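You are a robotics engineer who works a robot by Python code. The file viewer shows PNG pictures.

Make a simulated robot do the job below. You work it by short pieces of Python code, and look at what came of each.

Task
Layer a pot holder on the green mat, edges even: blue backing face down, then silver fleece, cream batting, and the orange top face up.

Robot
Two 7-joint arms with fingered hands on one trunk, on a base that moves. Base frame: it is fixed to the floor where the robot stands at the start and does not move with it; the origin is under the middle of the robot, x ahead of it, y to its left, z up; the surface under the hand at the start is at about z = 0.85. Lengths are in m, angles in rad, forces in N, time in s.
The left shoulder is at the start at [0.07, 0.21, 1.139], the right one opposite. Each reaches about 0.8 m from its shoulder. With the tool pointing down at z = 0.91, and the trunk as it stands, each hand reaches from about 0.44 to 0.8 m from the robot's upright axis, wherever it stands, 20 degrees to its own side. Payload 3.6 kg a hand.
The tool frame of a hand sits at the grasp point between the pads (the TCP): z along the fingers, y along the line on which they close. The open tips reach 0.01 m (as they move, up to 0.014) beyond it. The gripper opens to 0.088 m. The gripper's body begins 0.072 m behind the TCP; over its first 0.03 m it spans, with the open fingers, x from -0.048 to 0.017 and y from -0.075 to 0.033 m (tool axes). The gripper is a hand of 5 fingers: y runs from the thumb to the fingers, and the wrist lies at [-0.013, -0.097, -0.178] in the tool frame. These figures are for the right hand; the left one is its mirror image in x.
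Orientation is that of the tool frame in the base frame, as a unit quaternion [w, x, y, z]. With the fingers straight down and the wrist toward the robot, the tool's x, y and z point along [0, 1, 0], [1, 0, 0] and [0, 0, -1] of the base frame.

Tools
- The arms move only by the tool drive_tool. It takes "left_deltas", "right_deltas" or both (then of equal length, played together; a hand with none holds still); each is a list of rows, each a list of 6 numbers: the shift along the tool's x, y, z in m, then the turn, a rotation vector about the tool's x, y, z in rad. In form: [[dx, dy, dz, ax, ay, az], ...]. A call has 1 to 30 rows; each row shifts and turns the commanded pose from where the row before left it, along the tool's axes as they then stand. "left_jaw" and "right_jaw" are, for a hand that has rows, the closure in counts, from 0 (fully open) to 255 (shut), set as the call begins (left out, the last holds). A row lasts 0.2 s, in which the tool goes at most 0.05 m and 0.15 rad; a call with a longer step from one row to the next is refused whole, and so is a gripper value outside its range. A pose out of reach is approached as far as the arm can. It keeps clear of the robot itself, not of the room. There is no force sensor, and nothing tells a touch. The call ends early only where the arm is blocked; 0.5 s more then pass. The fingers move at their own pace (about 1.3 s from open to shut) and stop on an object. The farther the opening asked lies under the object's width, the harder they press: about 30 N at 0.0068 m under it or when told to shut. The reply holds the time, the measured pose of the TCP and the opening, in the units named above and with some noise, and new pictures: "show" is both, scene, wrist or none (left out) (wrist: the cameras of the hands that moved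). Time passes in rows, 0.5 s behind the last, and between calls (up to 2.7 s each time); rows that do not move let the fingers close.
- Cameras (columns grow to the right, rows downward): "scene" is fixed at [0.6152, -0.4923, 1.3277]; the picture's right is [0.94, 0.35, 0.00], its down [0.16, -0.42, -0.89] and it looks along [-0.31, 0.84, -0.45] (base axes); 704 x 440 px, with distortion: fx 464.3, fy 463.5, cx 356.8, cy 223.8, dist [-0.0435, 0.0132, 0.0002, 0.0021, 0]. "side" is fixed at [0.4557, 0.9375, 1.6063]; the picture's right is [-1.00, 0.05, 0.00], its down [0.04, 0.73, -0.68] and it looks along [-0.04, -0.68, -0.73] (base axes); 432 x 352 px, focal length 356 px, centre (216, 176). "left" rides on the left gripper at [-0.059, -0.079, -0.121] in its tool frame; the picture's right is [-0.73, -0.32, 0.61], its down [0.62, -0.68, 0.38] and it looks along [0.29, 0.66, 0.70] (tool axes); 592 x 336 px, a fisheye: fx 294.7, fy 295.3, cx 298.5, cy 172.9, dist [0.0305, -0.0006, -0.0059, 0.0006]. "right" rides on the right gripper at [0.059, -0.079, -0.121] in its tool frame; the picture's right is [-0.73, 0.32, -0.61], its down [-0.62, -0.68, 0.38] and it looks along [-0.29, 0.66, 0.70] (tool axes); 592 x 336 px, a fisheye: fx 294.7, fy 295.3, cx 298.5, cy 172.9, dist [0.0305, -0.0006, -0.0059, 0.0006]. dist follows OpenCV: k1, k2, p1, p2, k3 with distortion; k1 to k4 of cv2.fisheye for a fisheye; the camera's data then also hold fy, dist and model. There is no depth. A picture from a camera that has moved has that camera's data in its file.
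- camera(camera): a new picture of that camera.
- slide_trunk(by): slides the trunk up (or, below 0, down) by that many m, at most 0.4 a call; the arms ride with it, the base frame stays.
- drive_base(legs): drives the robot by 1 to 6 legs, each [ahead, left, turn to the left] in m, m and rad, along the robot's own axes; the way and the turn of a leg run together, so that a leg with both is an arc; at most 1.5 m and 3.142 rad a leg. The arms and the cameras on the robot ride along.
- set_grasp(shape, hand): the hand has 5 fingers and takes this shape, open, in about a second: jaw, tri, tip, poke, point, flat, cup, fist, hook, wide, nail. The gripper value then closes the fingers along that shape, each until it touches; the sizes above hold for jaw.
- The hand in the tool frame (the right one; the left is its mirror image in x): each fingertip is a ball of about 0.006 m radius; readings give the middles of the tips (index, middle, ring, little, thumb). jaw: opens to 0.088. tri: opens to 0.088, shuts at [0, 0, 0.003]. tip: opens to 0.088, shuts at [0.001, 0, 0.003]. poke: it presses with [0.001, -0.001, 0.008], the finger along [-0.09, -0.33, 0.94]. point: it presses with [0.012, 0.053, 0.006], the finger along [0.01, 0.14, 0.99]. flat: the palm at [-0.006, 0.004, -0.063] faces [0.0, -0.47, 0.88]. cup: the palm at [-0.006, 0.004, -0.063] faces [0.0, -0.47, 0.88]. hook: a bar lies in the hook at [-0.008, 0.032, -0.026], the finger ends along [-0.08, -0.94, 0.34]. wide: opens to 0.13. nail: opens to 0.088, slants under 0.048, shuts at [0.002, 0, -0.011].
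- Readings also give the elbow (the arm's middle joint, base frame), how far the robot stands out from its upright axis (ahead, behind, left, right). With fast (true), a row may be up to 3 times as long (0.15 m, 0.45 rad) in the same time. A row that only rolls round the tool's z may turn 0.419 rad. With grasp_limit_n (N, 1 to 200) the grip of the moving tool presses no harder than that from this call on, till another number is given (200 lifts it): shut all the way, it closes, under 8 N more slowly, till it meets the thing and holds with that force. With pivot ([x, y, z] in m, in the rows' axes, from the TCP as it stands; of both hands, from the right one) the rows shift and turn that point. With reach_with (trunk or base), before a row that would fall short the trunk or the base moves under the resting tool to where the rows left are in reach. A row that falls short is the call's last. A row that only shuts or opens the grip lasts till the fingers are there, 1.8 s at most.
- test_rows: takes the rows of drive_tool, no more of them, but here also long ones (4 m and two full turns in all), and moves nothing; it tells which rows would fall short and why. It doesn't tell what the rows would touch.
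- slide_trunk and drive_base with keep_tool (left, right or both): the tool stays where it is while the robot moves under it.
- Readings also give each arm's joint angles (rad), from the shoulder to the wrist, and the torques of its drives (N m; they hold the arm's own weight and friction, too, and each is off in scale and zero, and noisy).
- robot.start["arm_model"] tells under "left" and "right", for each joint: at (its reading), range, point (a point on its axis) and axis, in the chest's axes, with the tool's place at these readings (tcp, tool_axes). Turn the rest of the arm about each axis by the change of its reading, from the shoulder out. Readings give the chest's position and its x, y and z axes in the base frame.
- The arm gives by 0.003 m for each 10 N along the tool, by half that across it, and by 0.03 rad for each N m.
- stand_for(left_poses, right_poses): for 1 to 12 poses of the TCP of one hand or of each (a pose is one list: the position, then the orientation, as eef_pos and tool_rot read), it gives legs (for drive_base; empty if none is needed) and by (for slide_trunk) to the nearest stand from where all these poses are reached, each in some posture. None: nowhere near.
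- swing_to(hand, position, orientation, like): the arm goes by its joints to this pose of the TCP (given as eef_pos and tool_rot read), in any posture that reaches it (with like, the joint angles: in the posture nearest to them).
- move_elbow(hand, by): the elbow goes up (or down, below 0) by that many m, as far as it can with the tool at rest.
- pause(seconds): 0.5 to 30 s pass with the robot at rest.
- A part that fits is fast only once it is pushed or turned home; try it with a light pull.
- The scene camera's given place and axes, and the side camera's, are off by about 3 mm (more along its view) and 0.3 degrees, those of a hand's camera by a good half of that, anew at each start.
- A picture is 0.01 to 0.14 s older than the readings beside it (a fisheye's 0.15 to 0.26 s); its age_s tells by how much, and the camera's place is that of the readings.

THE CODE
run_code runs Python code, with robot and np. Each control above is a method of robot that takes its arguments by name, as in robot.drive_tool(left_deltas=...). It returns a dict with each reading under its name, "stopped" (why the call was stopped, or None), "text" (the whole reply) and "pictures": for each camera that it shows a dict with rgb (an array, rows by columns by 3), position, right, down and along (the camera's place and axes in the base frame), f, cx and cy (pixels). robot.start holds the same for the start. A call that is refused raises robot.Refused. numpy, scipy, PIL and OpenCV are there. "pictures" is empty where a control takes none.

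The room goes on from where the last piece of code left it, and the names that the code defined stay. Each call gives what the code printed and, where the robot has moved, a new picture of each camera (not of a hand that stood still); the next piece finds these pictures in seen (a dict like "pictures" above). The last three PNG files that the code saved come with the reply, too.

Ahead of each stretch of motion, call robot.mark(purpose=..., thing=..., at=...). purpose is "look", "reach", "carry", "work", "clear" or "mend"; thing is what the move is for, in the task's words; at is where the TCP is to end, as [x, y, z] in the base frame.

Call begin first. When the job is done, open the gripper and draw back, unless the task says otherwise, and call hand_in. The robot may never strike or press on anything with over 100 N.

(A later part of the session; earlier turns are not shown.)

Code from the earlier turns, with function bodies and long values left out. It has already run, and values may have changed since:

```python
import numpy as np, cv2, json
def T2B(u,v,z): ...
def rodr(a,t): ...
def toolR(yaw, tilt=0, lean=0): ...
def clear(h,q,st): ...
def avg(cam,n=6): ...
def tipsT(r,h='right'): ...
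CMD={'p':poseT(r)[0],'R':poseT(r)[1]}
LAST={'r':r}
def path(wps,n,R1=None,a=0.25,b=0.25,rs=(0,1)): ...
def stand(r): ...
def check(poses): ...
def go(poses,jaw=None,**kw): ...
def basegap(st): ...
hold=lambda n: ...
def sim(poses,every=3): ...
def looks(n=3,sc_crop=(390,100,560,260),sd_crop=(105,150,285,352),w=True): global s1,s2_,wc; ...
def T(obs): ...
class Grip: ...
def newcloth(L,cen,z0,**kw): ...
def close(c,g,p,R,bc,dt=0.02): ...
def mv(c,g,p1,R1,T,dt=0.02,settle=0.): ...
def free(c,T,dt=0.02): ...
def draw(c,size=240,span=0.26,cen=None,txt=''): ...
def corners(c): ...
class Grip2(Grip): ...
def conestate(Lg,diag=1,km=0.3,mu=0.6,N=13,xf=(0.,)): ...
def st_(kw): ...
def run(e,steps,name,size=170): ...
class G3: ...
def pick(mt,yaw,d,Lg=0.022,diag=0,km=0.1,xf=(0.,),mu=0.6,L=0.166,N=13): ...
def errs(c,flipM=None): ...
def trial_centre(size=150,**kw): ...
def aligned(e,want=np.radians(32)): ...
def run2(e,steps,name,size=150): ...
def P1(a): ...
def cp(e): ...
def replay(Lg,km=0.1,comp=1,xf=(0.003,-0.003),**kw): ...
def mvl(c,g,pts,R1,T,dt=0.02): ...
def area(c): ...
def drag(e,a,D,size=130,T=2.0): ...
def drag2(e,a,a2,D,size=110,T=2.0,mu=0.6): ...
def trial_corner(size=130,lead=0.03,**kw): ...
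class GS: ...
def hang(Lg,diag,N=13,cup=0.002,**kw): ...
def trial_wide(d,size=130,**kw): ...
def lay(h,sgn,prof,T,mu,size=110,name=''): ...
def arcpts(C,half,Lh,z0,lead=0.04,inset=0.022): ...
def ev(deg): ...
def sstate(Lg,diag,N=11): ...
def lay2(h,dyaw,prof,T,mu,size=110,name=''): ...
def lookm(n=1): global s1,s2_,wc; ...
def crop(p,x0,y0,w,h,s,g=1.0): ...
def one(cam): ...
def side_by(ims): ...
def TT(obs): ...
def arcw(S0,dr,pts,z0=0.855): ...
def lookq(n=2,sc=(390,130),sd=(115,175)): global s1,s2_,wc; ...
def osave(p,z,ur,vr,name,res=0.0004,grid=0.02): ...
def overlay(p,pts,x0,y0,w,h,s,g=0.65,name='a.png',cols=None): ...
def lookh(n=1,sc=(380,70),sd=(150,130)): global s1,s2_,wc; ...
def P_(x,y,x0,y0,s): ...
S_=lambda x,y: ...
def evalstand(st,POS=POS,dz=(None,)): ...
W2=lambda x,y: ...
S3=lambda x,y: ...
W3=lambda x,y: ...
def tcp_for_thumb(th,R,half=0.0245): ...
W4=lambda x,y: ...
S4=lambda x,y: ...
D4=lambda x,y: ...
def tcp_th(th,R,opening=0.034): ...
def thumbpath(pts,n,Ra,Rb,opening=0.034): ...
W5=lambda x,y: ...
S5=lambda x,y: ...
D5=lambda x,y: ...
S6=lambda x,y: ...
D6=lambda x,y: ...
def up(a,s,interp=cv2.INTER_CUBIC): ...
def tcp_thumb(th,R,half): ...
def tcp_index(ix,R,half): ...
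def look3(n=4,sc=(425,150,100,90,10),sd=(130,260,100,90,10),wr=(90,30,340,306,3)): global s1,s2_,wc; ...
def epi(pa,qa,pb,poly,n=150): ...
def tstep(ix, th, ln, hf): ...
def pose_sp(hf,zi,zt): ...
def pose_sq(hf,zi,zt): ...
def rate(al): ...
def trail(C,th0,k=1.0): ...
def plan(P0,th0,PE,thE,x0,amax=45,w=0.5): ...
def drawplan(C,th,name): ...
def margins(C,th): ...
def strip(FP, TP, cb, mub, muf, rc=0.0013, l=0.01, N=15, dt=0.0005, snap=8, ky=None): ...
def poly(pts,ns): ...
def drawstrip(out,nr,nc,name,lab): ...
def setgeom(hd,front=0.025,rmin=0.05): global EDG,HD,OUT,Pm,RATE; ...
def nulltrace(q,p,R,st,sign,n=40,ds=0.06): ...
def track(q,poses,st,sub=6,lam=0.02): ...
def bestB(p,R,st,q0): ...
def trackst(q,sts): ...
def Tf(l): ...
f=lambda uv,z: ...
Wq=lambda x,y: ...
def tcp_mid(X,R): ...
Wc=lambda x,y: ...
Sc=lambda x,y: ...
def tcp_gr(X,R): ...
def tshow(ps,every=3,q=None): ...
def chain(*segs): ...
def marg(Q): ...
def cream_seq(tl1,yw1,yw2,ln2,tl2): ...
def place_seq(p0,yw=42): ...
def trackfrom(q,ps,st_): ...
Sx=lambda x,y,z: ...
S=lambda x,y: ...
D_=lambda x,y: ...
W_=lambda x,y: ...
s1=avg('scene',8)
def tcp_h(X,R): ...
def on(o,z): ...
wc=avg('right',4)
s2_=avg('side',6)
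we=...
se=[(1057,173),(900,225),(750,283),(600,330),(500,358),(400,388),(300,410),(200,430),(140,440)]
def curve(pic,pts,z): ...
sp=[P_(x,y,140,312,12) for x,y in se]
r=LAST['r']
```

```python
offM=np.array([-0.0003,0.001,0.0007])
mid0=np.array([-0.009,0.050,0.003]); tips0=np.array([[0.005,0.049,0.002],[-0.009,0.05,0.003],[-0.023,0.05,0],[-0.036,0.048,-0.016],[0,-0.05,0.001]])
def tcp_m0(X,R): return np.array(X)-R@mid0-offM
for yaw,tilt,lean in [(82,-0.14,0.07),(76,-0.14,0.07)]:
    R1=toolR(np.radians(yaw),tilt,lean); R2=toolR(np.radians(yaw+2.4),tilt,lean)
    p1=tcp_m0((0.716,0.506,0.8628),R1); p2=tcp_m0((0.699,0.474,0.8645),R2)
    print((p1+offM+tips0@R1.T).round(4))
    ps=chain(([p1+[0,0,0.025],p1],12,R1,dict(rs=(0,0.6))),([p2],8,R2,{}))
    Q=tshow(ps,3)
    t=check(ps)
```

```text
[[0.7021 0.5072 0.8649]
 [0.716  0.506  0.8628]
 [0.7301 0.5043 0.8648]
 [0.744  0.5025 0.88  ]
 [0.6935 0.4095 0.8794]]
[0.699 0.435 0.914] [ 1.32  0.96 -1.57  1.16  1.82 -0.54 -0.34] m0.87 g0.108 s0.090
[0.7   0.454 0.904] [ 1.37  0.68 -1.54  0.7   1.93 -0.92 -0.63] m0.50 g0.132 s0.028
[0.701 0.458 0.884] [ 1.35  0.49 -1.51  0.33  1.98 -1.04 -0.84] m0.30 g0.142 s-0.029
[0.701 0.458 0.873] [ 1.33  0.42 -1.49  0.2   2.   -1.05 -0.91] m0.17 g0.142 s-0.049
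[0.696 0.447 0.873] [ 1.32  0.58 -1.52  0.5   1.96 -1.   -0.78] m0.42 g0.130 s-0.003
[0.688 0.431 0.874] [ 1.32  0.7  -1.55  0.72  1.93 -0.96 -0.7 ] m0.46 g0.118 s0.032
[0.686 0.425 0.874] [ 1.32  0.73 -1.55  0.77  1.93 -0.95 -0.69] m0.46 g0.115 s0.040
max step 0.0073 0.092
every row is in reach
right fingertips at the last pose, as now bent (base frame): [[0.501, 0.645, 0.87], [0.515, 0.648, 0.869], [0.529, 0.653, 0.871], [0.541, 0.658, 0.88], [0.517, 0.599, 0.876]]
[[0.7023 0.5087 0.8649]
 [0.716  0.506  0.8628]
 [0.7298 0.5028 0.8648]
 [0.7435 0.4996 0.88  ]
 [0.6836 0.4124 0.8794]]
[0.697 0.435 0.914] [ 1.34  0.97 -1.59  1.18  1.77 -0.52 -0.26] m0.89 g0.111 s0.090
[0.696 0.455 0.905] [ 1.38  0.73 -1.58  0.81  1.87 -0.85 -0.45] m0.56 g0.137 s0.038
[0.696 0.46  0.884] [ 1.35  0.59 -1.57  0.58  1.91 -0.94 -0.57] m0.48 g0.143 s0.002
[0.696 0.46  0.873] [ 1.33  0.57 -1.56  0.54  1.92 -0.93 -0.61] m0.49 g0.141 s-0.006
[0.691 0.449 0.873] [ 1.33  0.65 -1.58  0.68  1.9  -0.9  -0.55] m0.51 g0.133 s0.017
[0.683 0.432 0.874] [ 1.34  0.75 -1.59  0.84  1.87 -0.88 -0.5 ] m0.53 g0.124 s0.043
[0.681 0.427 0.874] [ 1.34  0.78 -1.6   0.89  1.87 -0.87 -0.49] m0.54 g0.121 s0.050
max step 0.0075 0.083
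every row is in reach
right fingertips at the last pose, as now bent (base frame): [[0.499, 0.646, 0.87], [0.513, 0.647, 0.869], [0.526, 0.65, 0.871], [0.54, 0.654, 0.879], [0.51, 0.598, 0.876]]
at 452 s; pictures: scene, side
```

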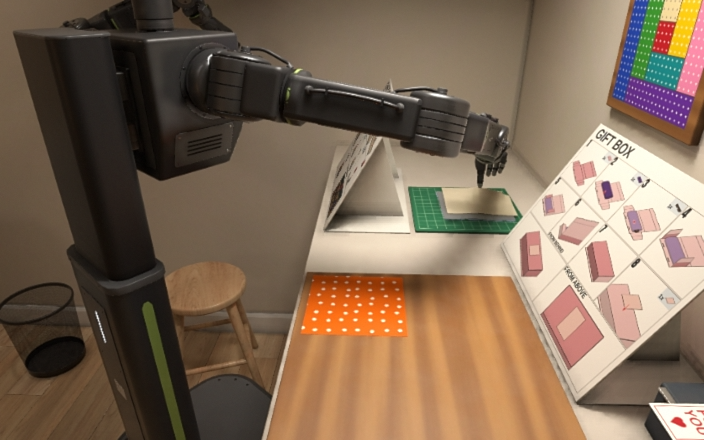

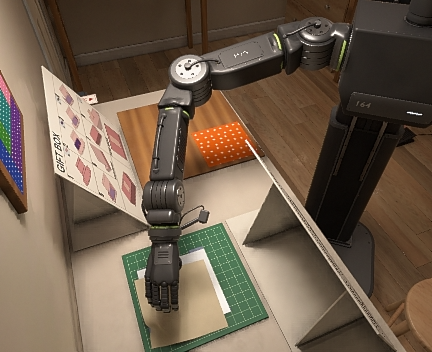

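```python
q0=LAST['r']['right_joint angles']; st=stand(LAST['r']); print(st)
ring0=tips0[2]
for yaw in (50,58,66,72):
  for tilt in (-0.14,-0.09):
    for lean in (0.07,0.2):
        R1=toolR(np.radians(yaw),tilt,lean)
        p1=np.array((0.722,0.503,0.8628))-R1@ring0-offM
        ps=path([p1+[0,0,0.025],p1],12,R1,rs=(0,0.6))
        Q=track(q0,ps,st); c=[clear('right',q,st) for q in Q[2::3]]
        print(yaw,tilt,lean,Q[-1].round(2),'g%.3f s%.3f'%(min(x['gift'] for x in c),min(x['st2'] for x in c)),(p1+offM+tips0@R1.T)[:,2].round(4))
```

```text
(np.float64(0.008244994324401084), np.float64(0.15535784521095353), np.float64(0.8816234298770603), 1.1957)
50 -0.14 0.07 [ 1.4   0.67 -1.75  0.93  1.52 -0.76  0.37] g0.126 s0.014 [0.8629 0.8608 0.8628 0.878  0.8774]
50 -0.14 0.2 [ 1.37  0.68 -1.69  0.88  1.69 -0.74  0.24] g0.121 s0.021 [0.8665 0.8626 0.8628 0.876  0.8803]
50 -0.09 0.07 [ 1.4   0.7  -1.75  1.    1.45 -0.7   0.44] g0.126 s0.021 [0.8629 0.8608 0.8628 0.878  0.8724]
50 -0.09 0.2 [ 1.37  0.72 -1.7   0.95  1.65 -0.67  0.29] g0.120 s0.028 [0.8665 0.8626 0.8628 0.876  0.8754]
58 -0.14 0.07 [ 1.39  0.67 -1.71  0.88  1.65 -0.76  0.09] g0.122 s0.018 [0.8629 0.8608 0.8628 0.878  0.8774]
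58 -0.14 0.2 [ 1.35  0.67 -1.64  0.79  1.82 -0.8  -0.05] g0.117 s0.018 [0.8665 0.8626 0.8628 0.876  0.8803]
58 -0.09 0.07 [ 1.38  0.71 -1.72  0.95  1.61 -0.7   0.14] g0.122 s0.026 [0.8629 0.8608 0.8628 0.878  0.8724]
58 -0.09 0.2 [ 1.34  0.71 -1.64  0.86  1.8  -0.72 -0.02] g0.116 s0.028 [0.8665 0.8626 0.8628 0.876  0.8754]
66 -0.14 0.07 [ 1.36  0.66 -1.66  0.8   1.77 -0.8  -0.19] g0.118 s0.017 [0.8629 0.8608 0.8628 0.878  0.8774]
66 -0.14 0.2 [ 1.33  0.62 -1.57  0.65  1.93 -0.88 -0.34] g0.113 s0.008 [0.8665 0.8626 0.8628 0.876  0.8803]
66 -0.09 0.07 [ 1.35  0.7  -1.66  0.87  1.75 -0.73 -0.16] g0.117 s0.027 [0.8629 0.8608 0.8628 0.878  0.8724]
66 -0.09 0.2 [ 1.31  0.67 -1.57  0.73  1.93 -0.81 -0.32] g0.112 s0.021 [0.8665 0.8626 0.8628 0.876  0.8754]
72 -0.14 0.07 [ 1.34  0.64 -1.61  0.72  1.85 -0.85 -0.4 ] g0.115 s0.012 [0.8629 0.8608 0.8628 0.878  0.8774]
72 -0.14 0.2 [ 1.32  0.55 -1.52  0.47  2.   -0.98 -0.56] g0.110 s-0.012 [0.8665 0.8626 0.8628 0.876  0.8803]
72 -0.09 0.07 [ 1.33  0.68 -1.6   0.79  1.85 -0.79 -0.39] g0.114 s0.023 [0.8629 0.8608 0.8628 0.878  0.8724]
72 -0.09 0.2 [ 1.3   0.61 -1.51  0.58  2.   -0.91 -0.55] g0.109 s0.007 [0.8665 0.8626 0.8628 0.876  0.8754]
at 452 s; pictures: none, as the robot has not moved
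```

```python
R1=toolR(np.radians(58),-0.08,0.19)
p1=np.array((0.7255,0.5045,0.8635))-R1@ring0-offM
ps=path([p1+[-0.003,-0.005,0.026],p1],12,R1,rs=(0,0.75))
Q=tshow(ps,2); print((p1+offM+tips0@R1.T).round(4))
print('lowest tips along the way',[round(float((p+tips0@R.T)[:,2].min()),3) for p,R in ps])
robot.mark(purpose='mend',thing='cream batting',at=T2B(*p1).round(3).tolist())
r=go(ps,jaw=0)
print(tipsT(r).round(4))
look3(4,sc=(400,150,140,100,7),sd=(110,210,150,142,7),wr=(0,0,400,336,3))
```

```text
[0.695 0.429 0.915] [ 1.32  1.03 -1.62  1.29  1.69 -0.39 -0.12] m0.94 g0.107 s0.094
[0.687 0.444 0.913] [ 1.37  0.96 -1.65  1.23  1.66 -0.49 -0.  ] m0.91 g0.124 s0.083
[0.68  0.459 0.906] [ 1.39  0.87 -1.67  1.12  1.69 -0.61  0.05] m0.80 g0.138 s0.064
[0.678 0.47  0.893] [ 1.38  0.76 -1.66  0.95  1.76 -0.72  0.04] m0.69 g0.146 s0.041
[0.679 0.473 0.877] [ 1.35  0.71 -1.64  0.87  1.79 -0.72 -0.01] m0.69 g0.143 s0.030
[0.68  0.473 0.871] [ 1.34  0.7  -1.64  0.85  1.8  -0.72 -0.03] m0.70 g0.141 s0.027
[0.68  0.473 0.871] [ 1.34  0.7  -1.64  0.85  1.8  -0.72 -0.03] m0.70 g0.141 s0.027
[[0.7015 0.5187 0.8669]
 [0.7133 0.5121 0.8632]
 [0.7255 0.5045 0.8635]
 [0.7384 0.4953 0.8769]
 [0.6535 0.4323 0.8748]]
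lowest tips along the way [0.901, 0.902, 0.904, 0.904, 0.905, 0.903, 0.896, 0.885, 0.876, 0.868, 0.864, 0.862]
t 454.7 stopped None pT [0.6795 0.4755 0.8725] err [-0.0009  0.002   0.0014] rot err [-0.003 -0.001 -0.002] open 0.0806
   q [ 1.323  0.7   -1.607  0.848  1.77  -0.726 -0.026] tq [17.96, 1.96, 4.98, -0.21, 0.05, 0.34, 0.12] elbow [0.508 0.152 1.134] chest z 1.1956 {'gift': 0.142, 'st2': 0.027}
    ["right joints allow a turn about the tool's z of: [1.396, -0.349]"]
[[0.7    0.5189 0.8671]
 [0.7124 0.5125 0.8641]
 [0.7242 0.506  0.864 ]
 [0.737  0.4951 0.8773]
 [0.6528 0.4335 0.8751]]
at 461 s; pictures: scene, right, side, a.png, b.png, c.png
```

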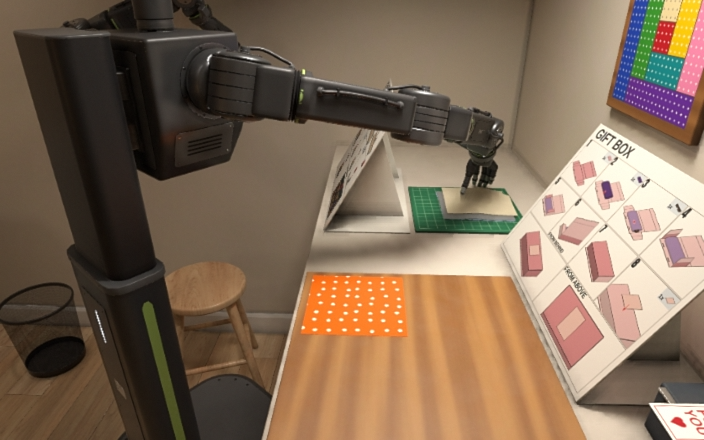

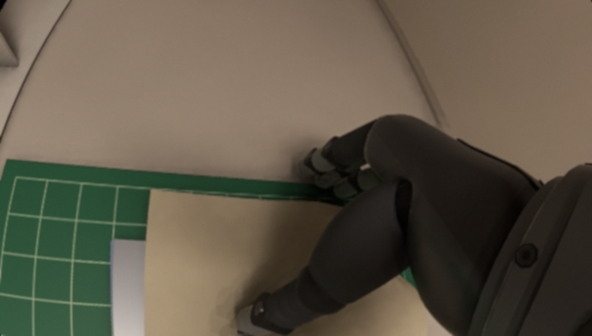

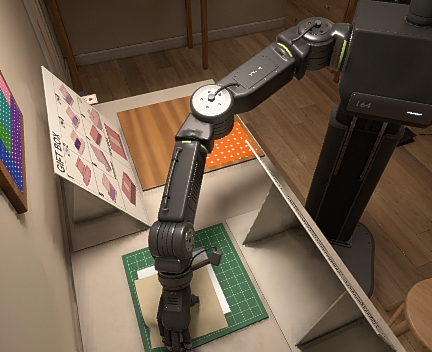

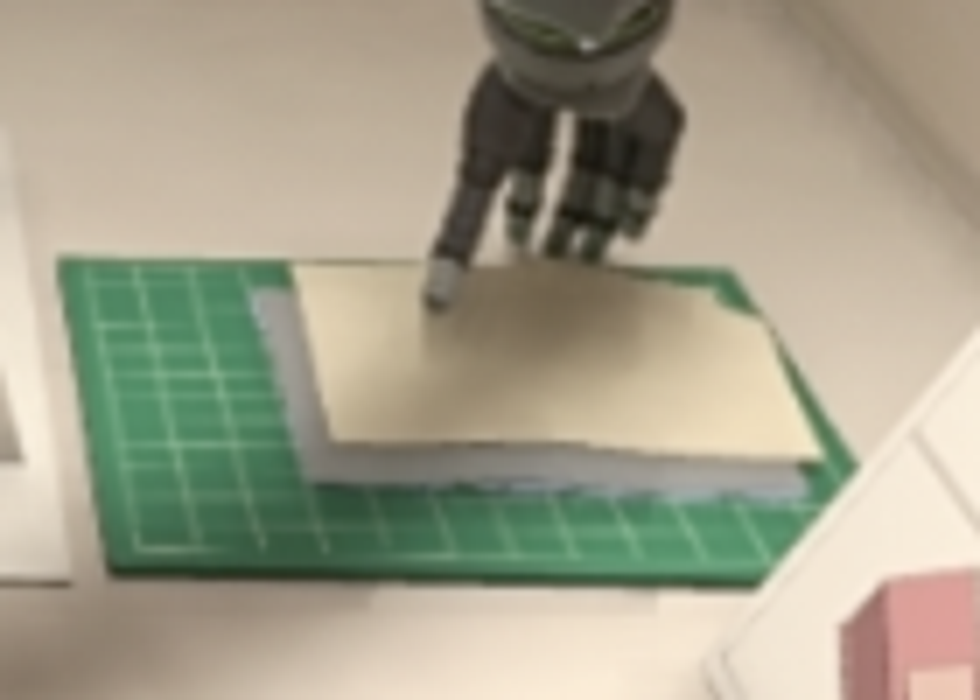

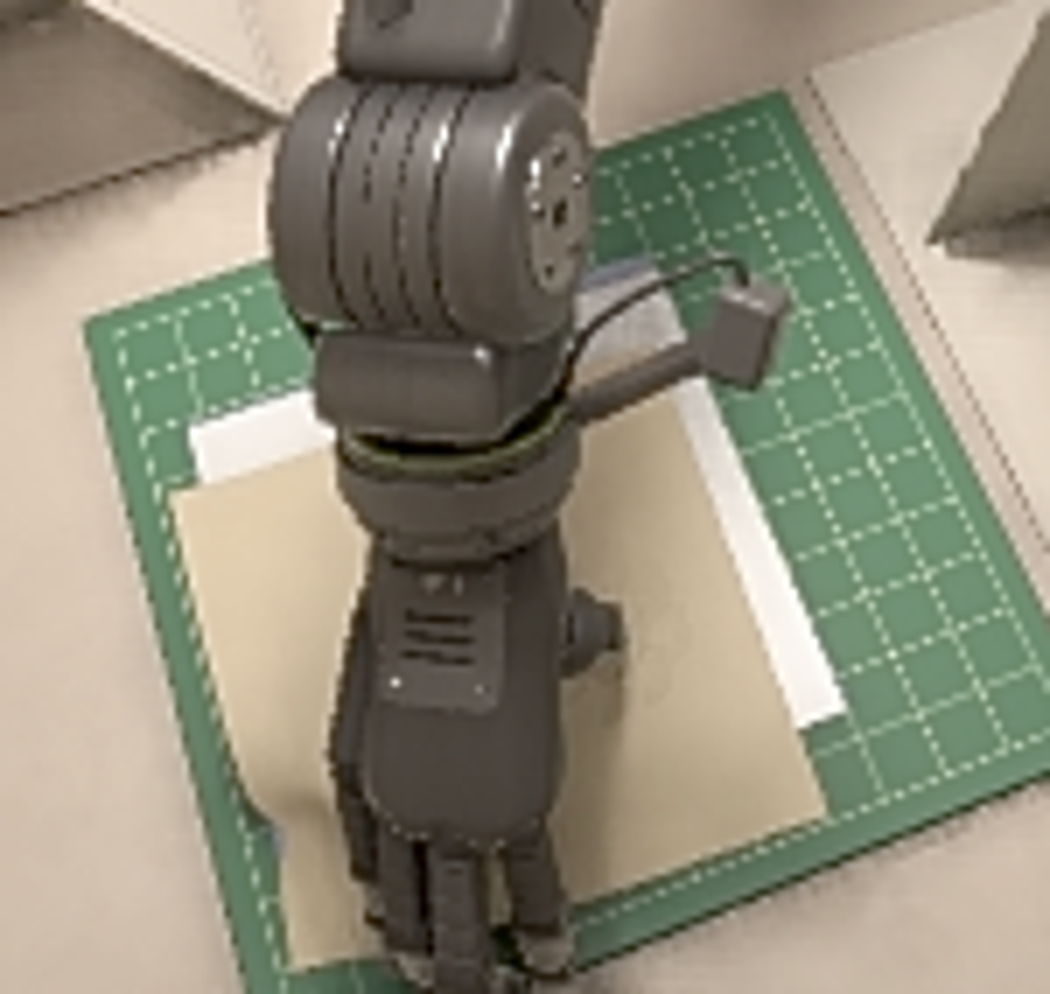

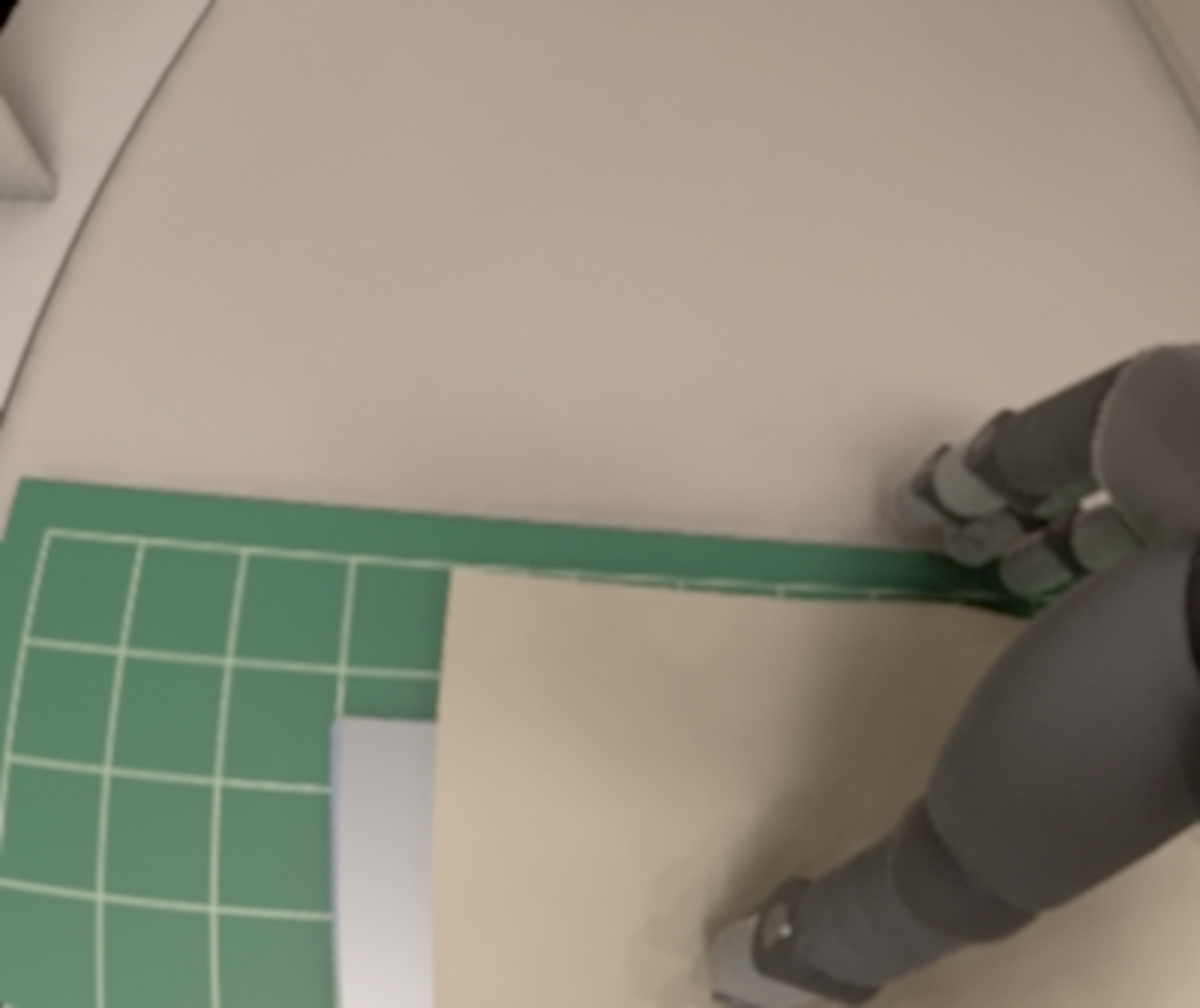

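```python
p=CMD['p'].copy()
ps=path([p+[-0.002,-0.007,-0.0016],p+[-0.0115,-0.022,-0.0012]],9,None)
robot.mark(purpose='mend',thing='cream batting',at=T2B(*ps[-1][0]).round(3).tolist())
r=go(ps)
print(tipsT(r).round(4))
look3(4,sc=(400,150,140,100,7),sd=(110,210,150,142,7),wr=(0,0,400,336,3))
```

```text
t 464.4 stopped None pT [0.6682 0.4535 0.8712] err [-0.0007  0.002   0.0013] rot err [-0.007 -0.003 -0.003] open 0.0806
   q [ 1.339  0.806 -1.674  1.031  1.724 -0.665  0.077] tq [15.19, 2.26, 4.16, -0.24, 0.02, -0.2, 0.1] elbow [0.515 0.119 1.142] chest z 1.1986 {'gift': 0.134, 'st2': 0.051}
    ["right joints allow a turn about the tool's z of: [1.571, -0.524]"]
[[0.6887 0.4969 0.866 ]
 [0.7011 0.4912 0.8638]
 [0.7129 0.484  0.863 ]
 [0.7257 0.4731 0.8763]
 [0.6414 0.4114 0.8736]]
at 471 s; pictures: scene, right, side, a.png, b.png, c.png
```

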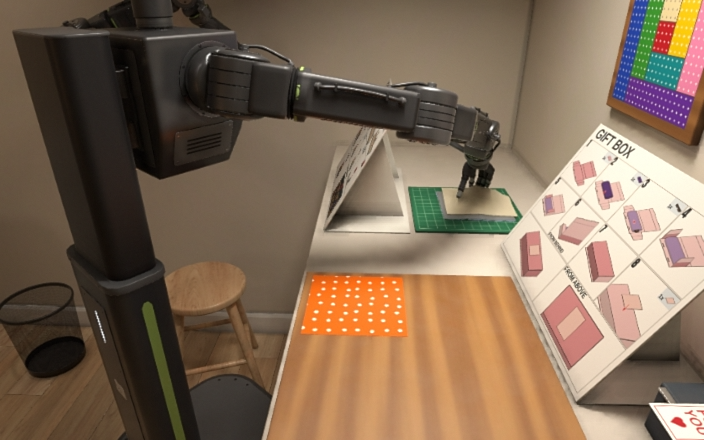

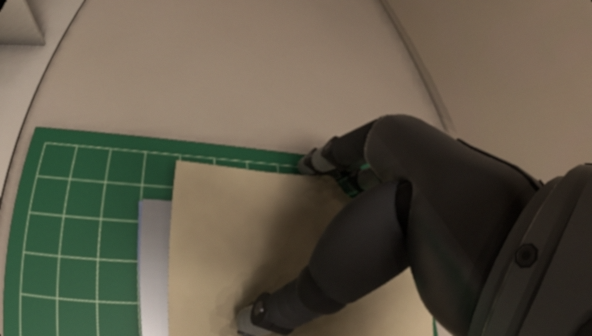

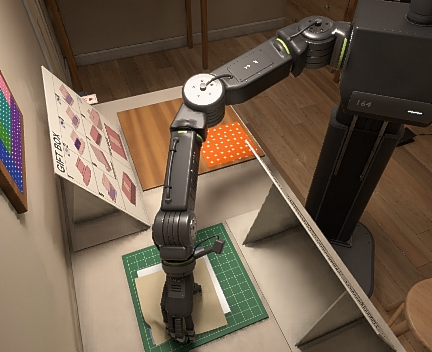

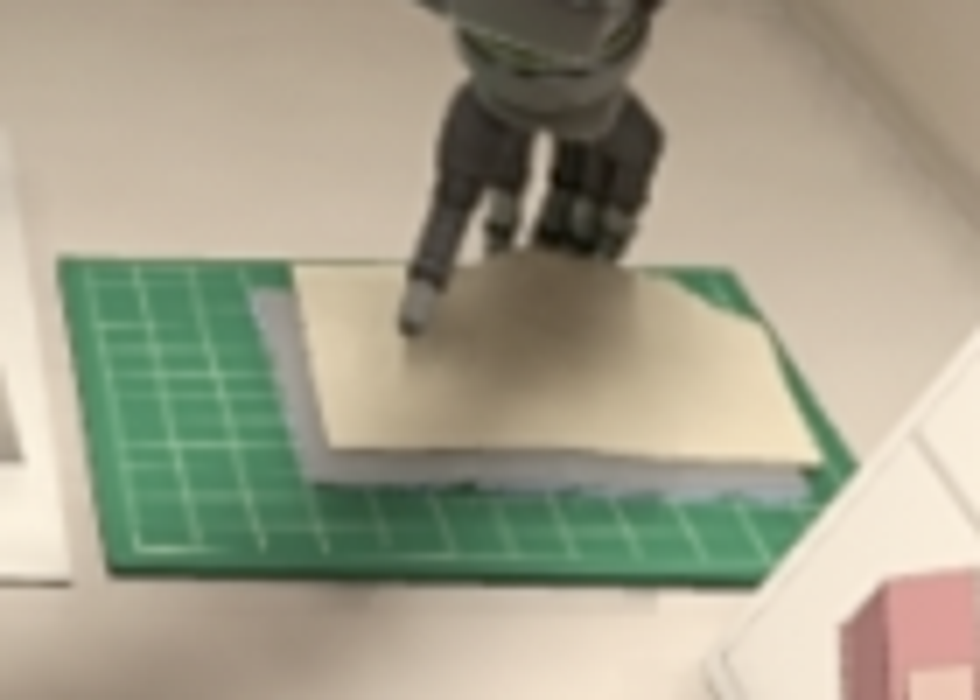

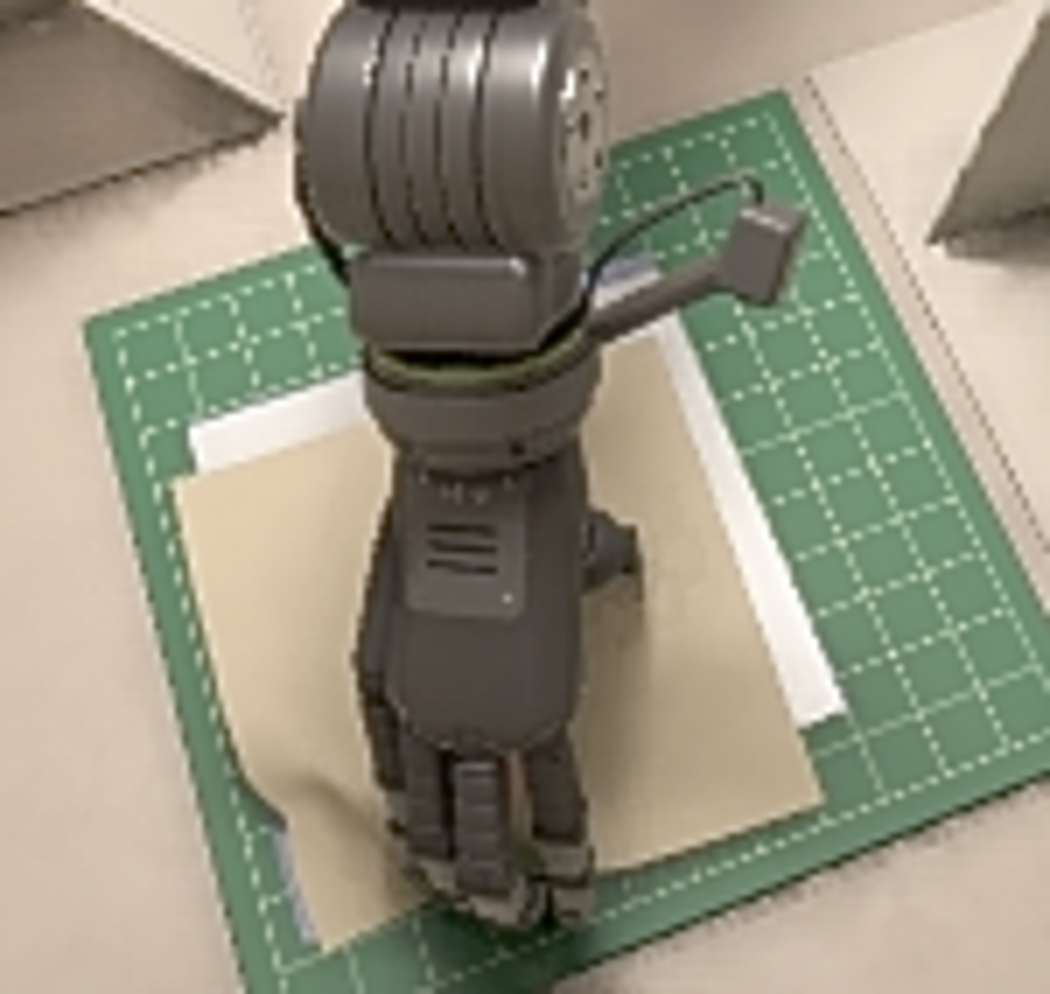

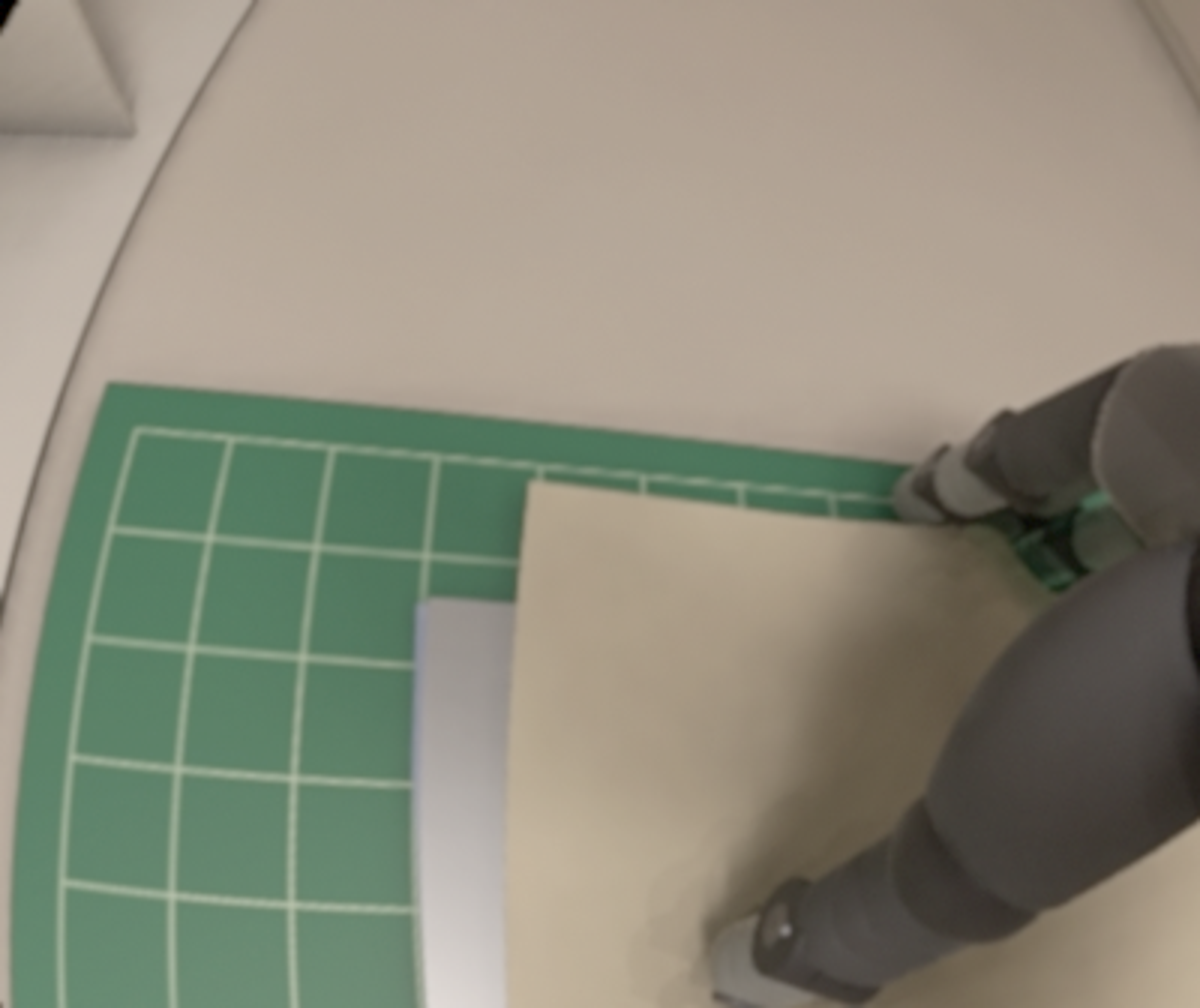

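```python
offM=np.array([-0.0007,0.0012,0.001])
R1=toolR(np.radians(60),-0.12,0.125)
tips150=np.array([[0.0043,0.0248,0.0039],[-0.0093,0.0243,0.0027],[-0.0225,0.0252,0.0005],[-0.0362,0.0256,-0.0101],[0.0003,-0.0248,0.0032]])
p=CMD['p'].copy()
p1=np.array((0.655,0.360,0.8675))-R1@tips150[1]-offM
print((p1+offM+tips150@R1.T).round(4))
ps=path([p+[0.003,0.006,0.006],p+[0.002,0.004,0.024],(p+p1)/2+[0,0,0.032],p1+[0.001,0.003,0.016],p1],17,R1,a=0.25,b=0.3,rs=(0.2,0.8))
for i,(a,b) in enumerate(ps): print(i,a.round(3),(a+b@tips0[2]).round(3))
Q=tshow(ps,3)
```

```text
[[0.6435 0.3673 0.8679]
 [0.655  0.36   0.8675]
 [0.6671 0.3541 0.8679]
 [0.6807 0.3479 0.8766]
 [0.6224 0.3227 0.8741]]
0 [0.67  0.453 0.871] [0.715 0.483 0.862]
1 [0.671 0.456 0.873] [0.717 0.486 0.865]
2 [0.672 0.457 0.881] [0.717 0.487 0.872]
3 [0.671 0.456 0.892] [0.717 0.486 0.883]
4 [0.668 0.447 0.898] [0.713 0.477 0.89 ]
5 [0.664 0.434 0.901] [0.709 0.464 0.892]
6 [0.66  0.422 0.902] [0.705 0.452 0.894]
7 [0.656 0.409 0.903] [0.701 0.44  0.895]
8 [0.652 0.396 0.904] [0.697 0.427 0.895]
9 [0.648 0.384 0.903] [0.693 0.415 0.894]
10 [0.645 0.371 0.901] [0.689 0.402 0.892]
11 [0.641 0.359 0.897] [0.686 0.39  0.888]
12 [0.638 0.349 0.892] [0.682 0.38  0.883]
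13 [0.637 0.344 0.885] [0.681 0.375 0.876]
14 [0.636 0.343 0.878] [0.681 0.374 0.87 ]
15 [0.636 0.343 0.875] [0.681 0.374 0.866]
16 [0.636 0.343 0.873] [0.681 0.374 0.864]
[0.672 0.457 0.881] [ 1.36  0.79 -1.67  1.01  1.73 -0.69  0.07] m0.72 g0.139 s0.048
[0.664 0.434 0.901] [ 1.41  0.9  -1.7   1.18  1.67 -0.71  0.16] m0.70 g0.141 s0.070
[0.652 0.396 0.904] [ 1.44  1.03 -1.73  1.36  1.59 -0.72  0.23] m0.69 g0.136 s0.081
[0.641 0.359 0.897] [ 1.45  1.14 -1.76  1.5   1.53 -0.72  0.26] m0.70 g0.124 s0.080
[0.636 0.343 0.878] [ 1.41  1.18 -1.78  1.53  1.5  -0.66  0.26] m0.75 g0.109 s0.073
[0.636 0.343 0.873] [ 1.4   1.17 -1.78  1.53  1.5  -0.65  0.26] m0.76 g0.107 s0.072
at 471 s; pictures: none, as the robot has not moved
```

```python
robot.mark(purpose='mend',thing='cream batting',at=T2B(*p1).round(3).tolist())
r=go(ps[:4]); r=go(ps[4:],jaw=150)
print(tipsT(r).round(4)); print(np.array(r['right_fingertips']).round(4))
look3(4,sc=(400,150,140,100,7),sd=(110,210,150,142,7),wr=(0,0,400,336,3))
```

```text
t 473.3 stopped None pT [0.671  0.4592 0.8928] err [-0.0003  0.0031  0.0013] rot err [-0.003 -0.001 -0.002] open 0.0811
   q [ 1.375  0.808 -1.662  1.037  1.716 -0.716  0.093] tq [17.97, 1.75, 6.39, -0.28, 0.07, 0.25, 0.09] elbow [0.515 0.121 1.15 ] chest z 1.1986 {'gift': 0.142, 'st2': 0.051}
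    ["right joints allow a turn about the tool's z of: [1.571, -0.524]"]
t 476.6 stopped None pT [0.6353 0.3437 0.8747] err [-0.0009  0.0009  0.0015] rot err [-0.003  0.     0.   ] open 0.0356
   q [ 1.401  1.171 -1.778  1.525  1.51  -0.661  0.258] tq [12.34, 1.97, 6.92, -0.21, -0.04, 0.33, 0.09] elbow [0.515 0.011 1.166] chest z 1.1964 {'gift': 0.106, 'st2': 0.073}
    ["right joints allow a turn about the tool's z of: [2.094, -1.222]"]
[[0.6426 0.3667 0.8696]
 [0.654  0.3593 0.8677]
 [0.6664 0.3521 0.8685]
 [0.6804 0.3479 0.8773]
 [0.623  0.3228 0.8753]]
[[ 0.0049  0.024   0.0029]
 [-0.0088  0.0236  0.0032]
 [-0.0229  0.0234  0.0006]
 [-0.0359  0.0257 -0.0102]
 [ 0.     -0.0241  0.0023]]
at 477 s; pictures: scene, right, side, a.png, b.png, c.png
```

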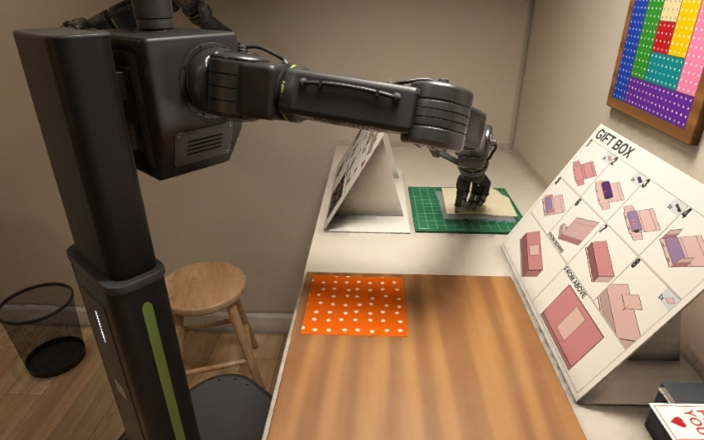

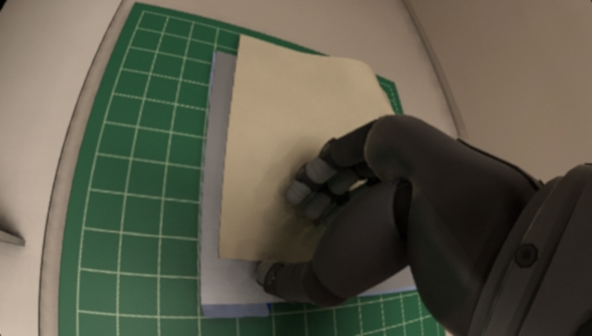

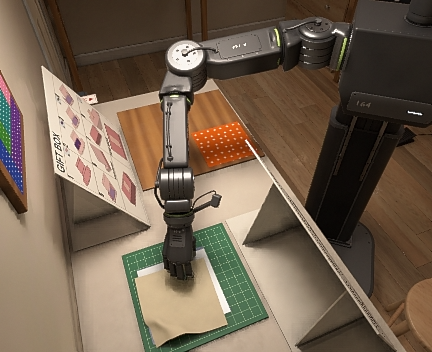

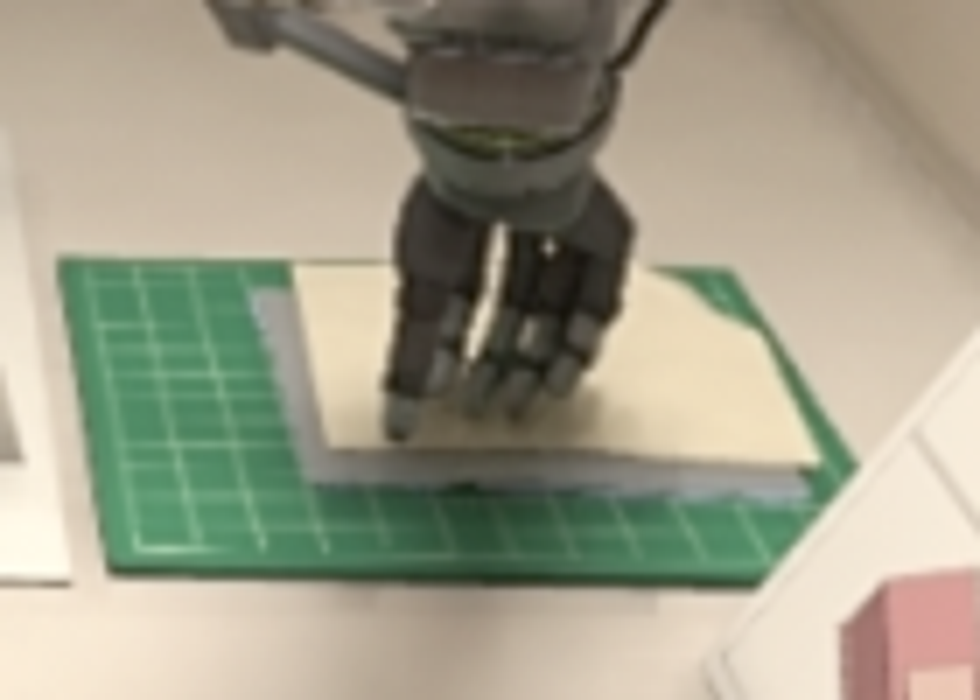

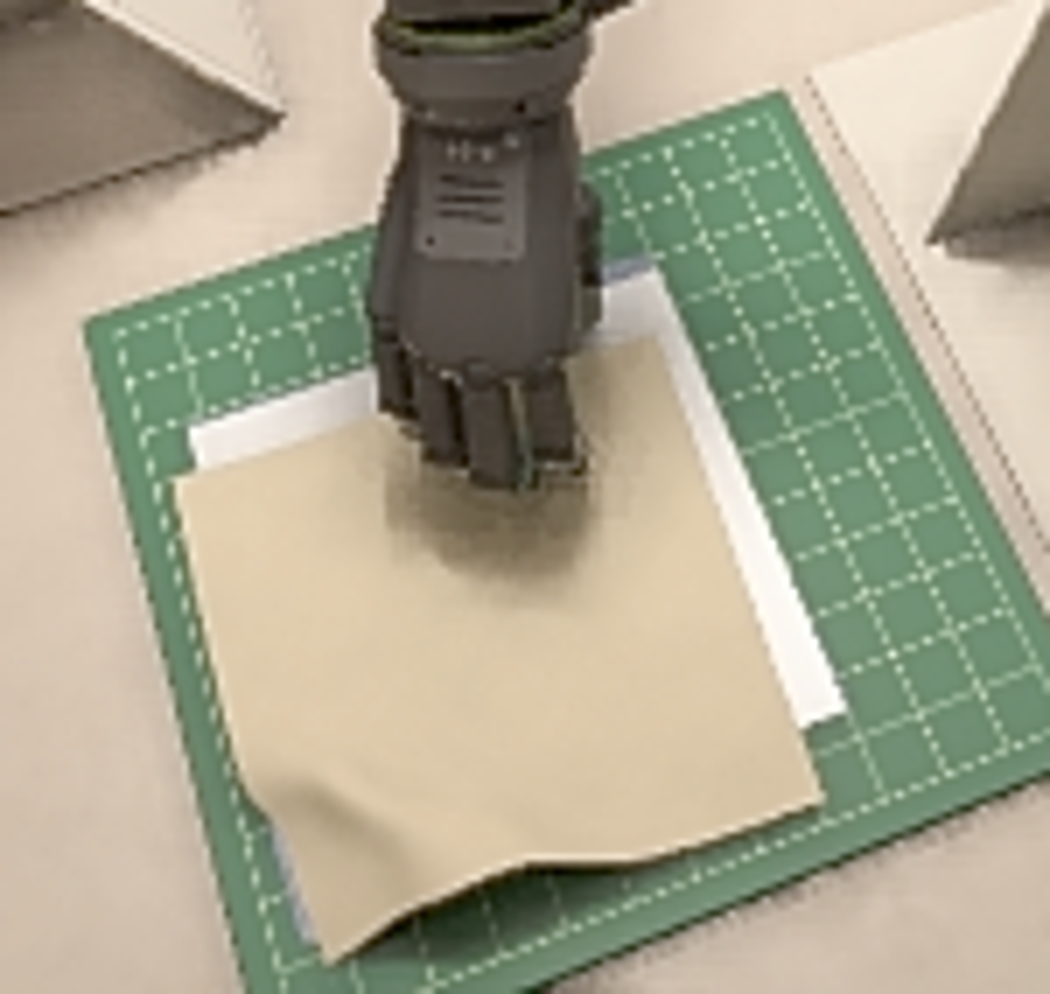

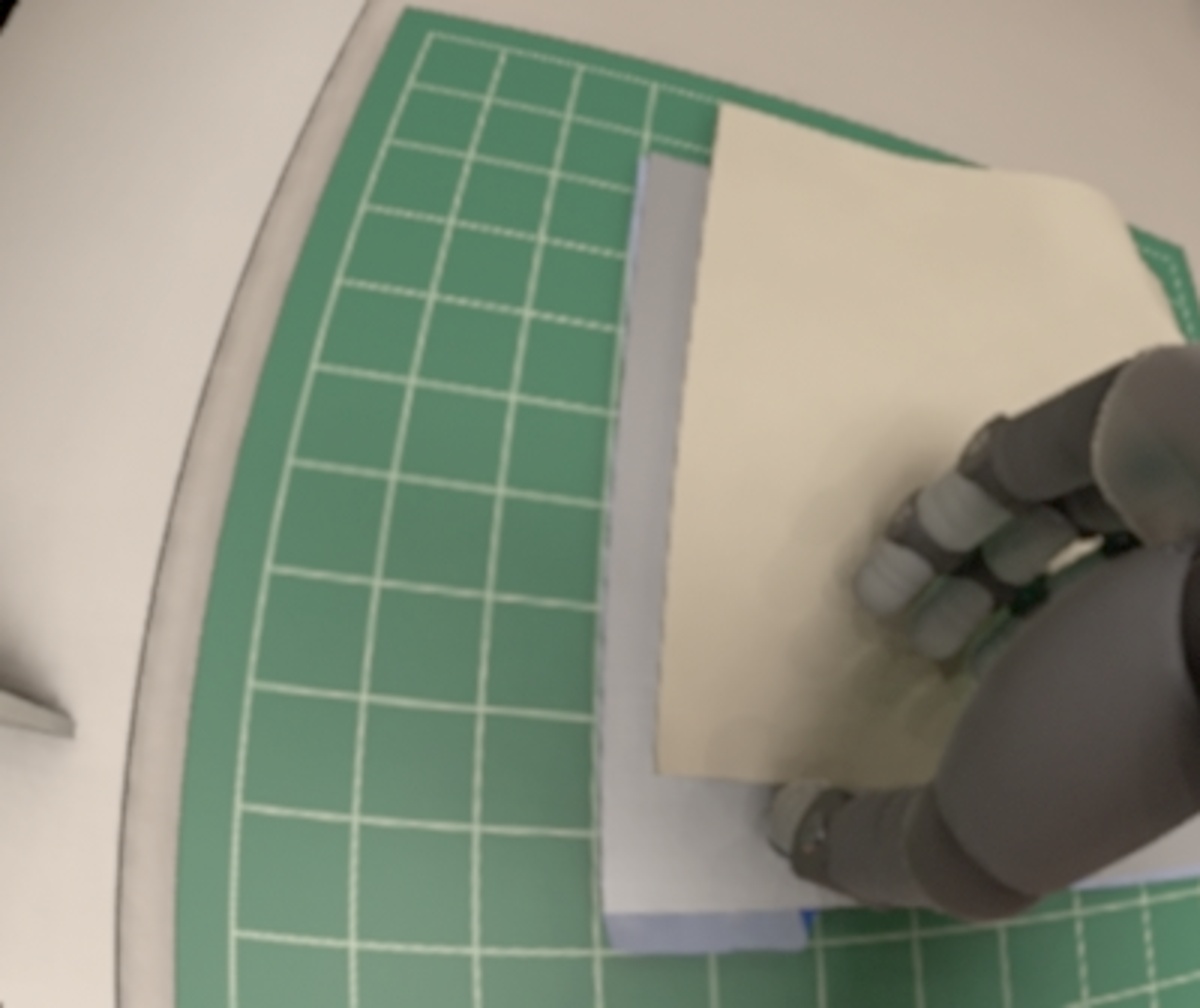

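```python
wc=avg('right',6)
print('cream A',on(W_(721,102),0.859),on(D_(824,801),0.859),'D',on(W_(657,771),0.861),on(D_(658,333),0.861),'C',on(D_(172,481),0.861),'B',on(D_(330,962),0.858))
print('silver A',on(W_(650,153),0.858),'D',on(W_(604,912),0.858),'blue D',on(W_(609,950),0.856))
crop(wc,190,265,240,71,6,0.7).save('a.png'); wc0=wc
osave(wc,0.858,(0.57,0.78),(0.28,0.36),'b.png',0.0002,0.01)
```

```text
cream A [0.6094 0.4942 0.859 ] [0.6086 0.4954 0.859 ] D [0.6017 0.3289 0.861 ] [0.6001 0.3327 0.861 ] C [0.764  0.3248 0.861 ] B [0.7559 0.4844 0.858 ]
silver A [0.593  0.4695 0.858 ] D [0.593  0.3053 0.858 ] blue D [0.594  0.2989 0.856 ]
at 477 s; pictures: a.png, b.png
```

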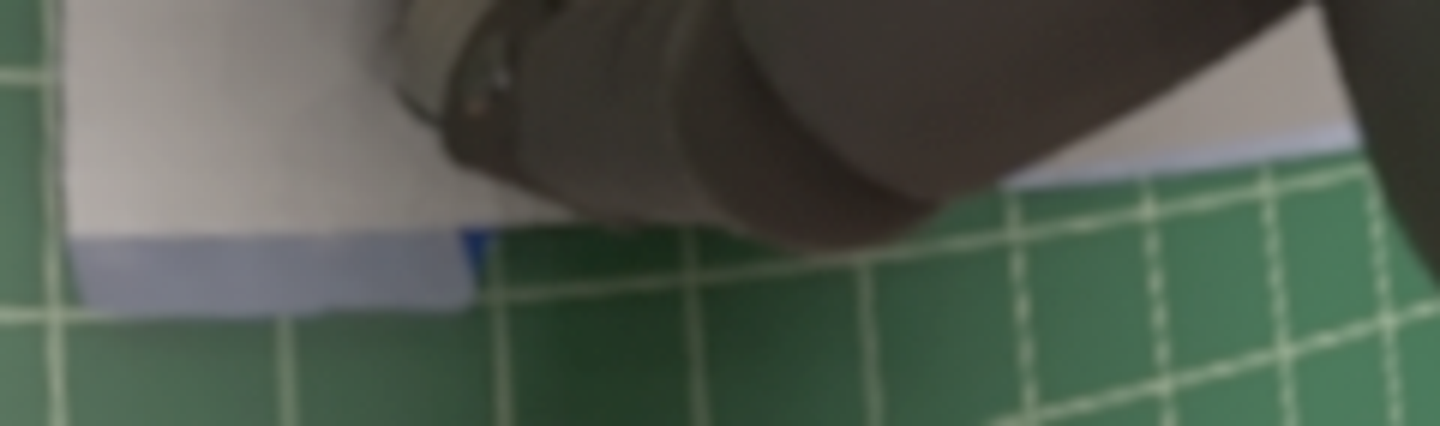

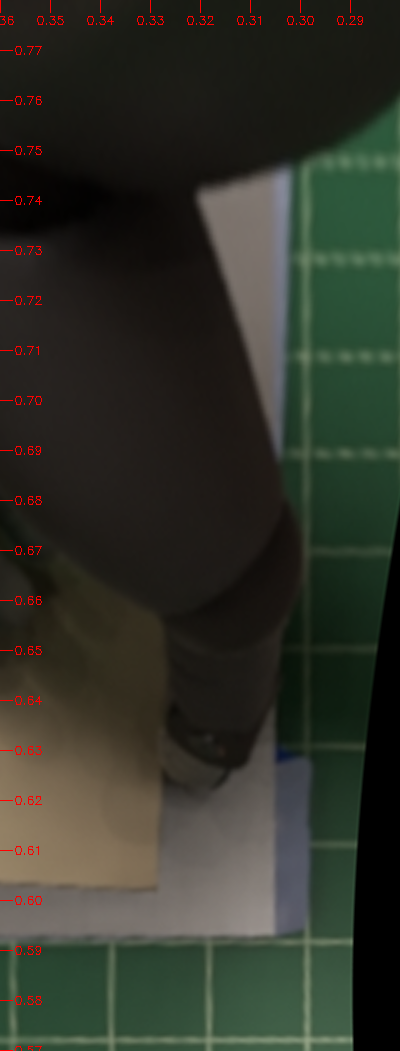

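```python
p=CMD['p'].copy()
r=go(path([p+[0,0,-0.0024]],3,None)); print(tipsT(r).round(4))
```

```text
t 477.4 stopped None pT [0.634  0.3442 0.8734] err [-0.0021  0.0014  0.0026] rot err [-0.005  0.001  0.   ] open 0.0362
   q [ 1.398  1.171 -1.78   1.525  1.506 -0.656  0.26 ] tq [11.1, 1.52, 5.89, 0.05, 0.04, 0.14, 0.11] elbow [0.515 0.008 1.167] chest z 1.1964 {'gift': 0.105, 'st2': 0.072}
    ["right joints allow a turn about the tool's z of: [2.094, -1.222]"]
[[0.6413 0.3672 0.8684]
 [0.6527 0.3599 0.8664]
 [0.6651 0.3526 0.8673]
 [0.6791 0.3484 0.876 ]
 [0.6217 0.3234 0.8739]]
at 477 s; pictures: scene, side
```

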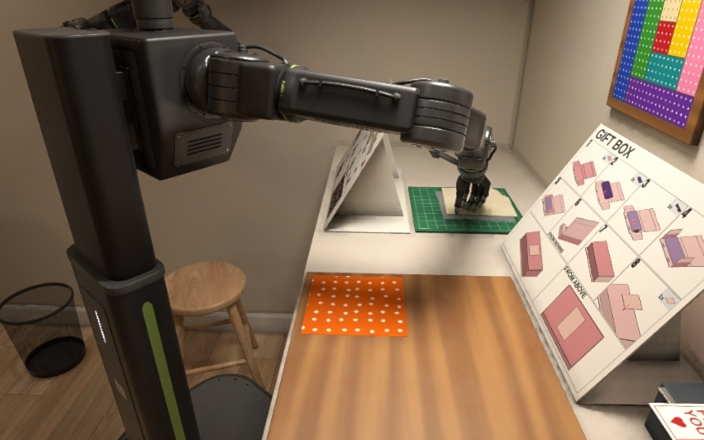

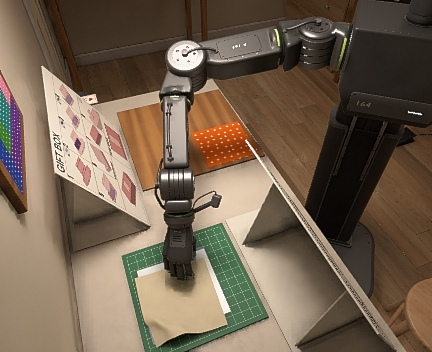

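```python
def slide(d,dyaw,n,pt=tips150[1],**kw):
    c=CMD['p']+CMD['R']@pt
    Rn=rodr(np.array([0,0,1.]),np.radians(dyaw))@CMD['R']
    return path([c+np.array(d)-Rn@pt],n,Rn,**kw)
ps=slide((-0.003,-0.0072,0),0.9,3)
robot.mark(purpose='mend',thing='cream batting',at=T2B(*ps[-1][0]).round(3).tolist())
r=go(ps); print(tipsT(r).round(4))
look3(4,sc=(400,150,140,100,7),sd=(110,210,150,142,7),wr=(0,0,400,336,3))
```

```text
t 478.4 stopped None pT [0.6332 0.3365 0.8729] err [-0.0002  0.0013  0.0021] rot err [-0.01  -0.002 -0.001] open 0.0367
   q [ 1.391  1.196 -1.777  1.548  1.508 -0.646  0.236] tq [9.67, 2.6, 4.98, -0.56, 0.0, -0.18, 0.03] elbow [0.513 0.002 1.166] chest z 1.1964 {'gift': 0.101, 'st2': 0.072}
    ["right joints allow a turn about the tool's z of: [2.094, -1.222]"]
[[0.6402 0.3597 0.868 ]
 [0.6523 0.3533 0.8663]
 [0.6642 0.3455 0.867 ]
 [0.6782 0.3414 0.8758]
 [0.6212 0.3155 0.8733]]
at 478 s; pictures: scene, right, side, a.png, b.png, c.png
```

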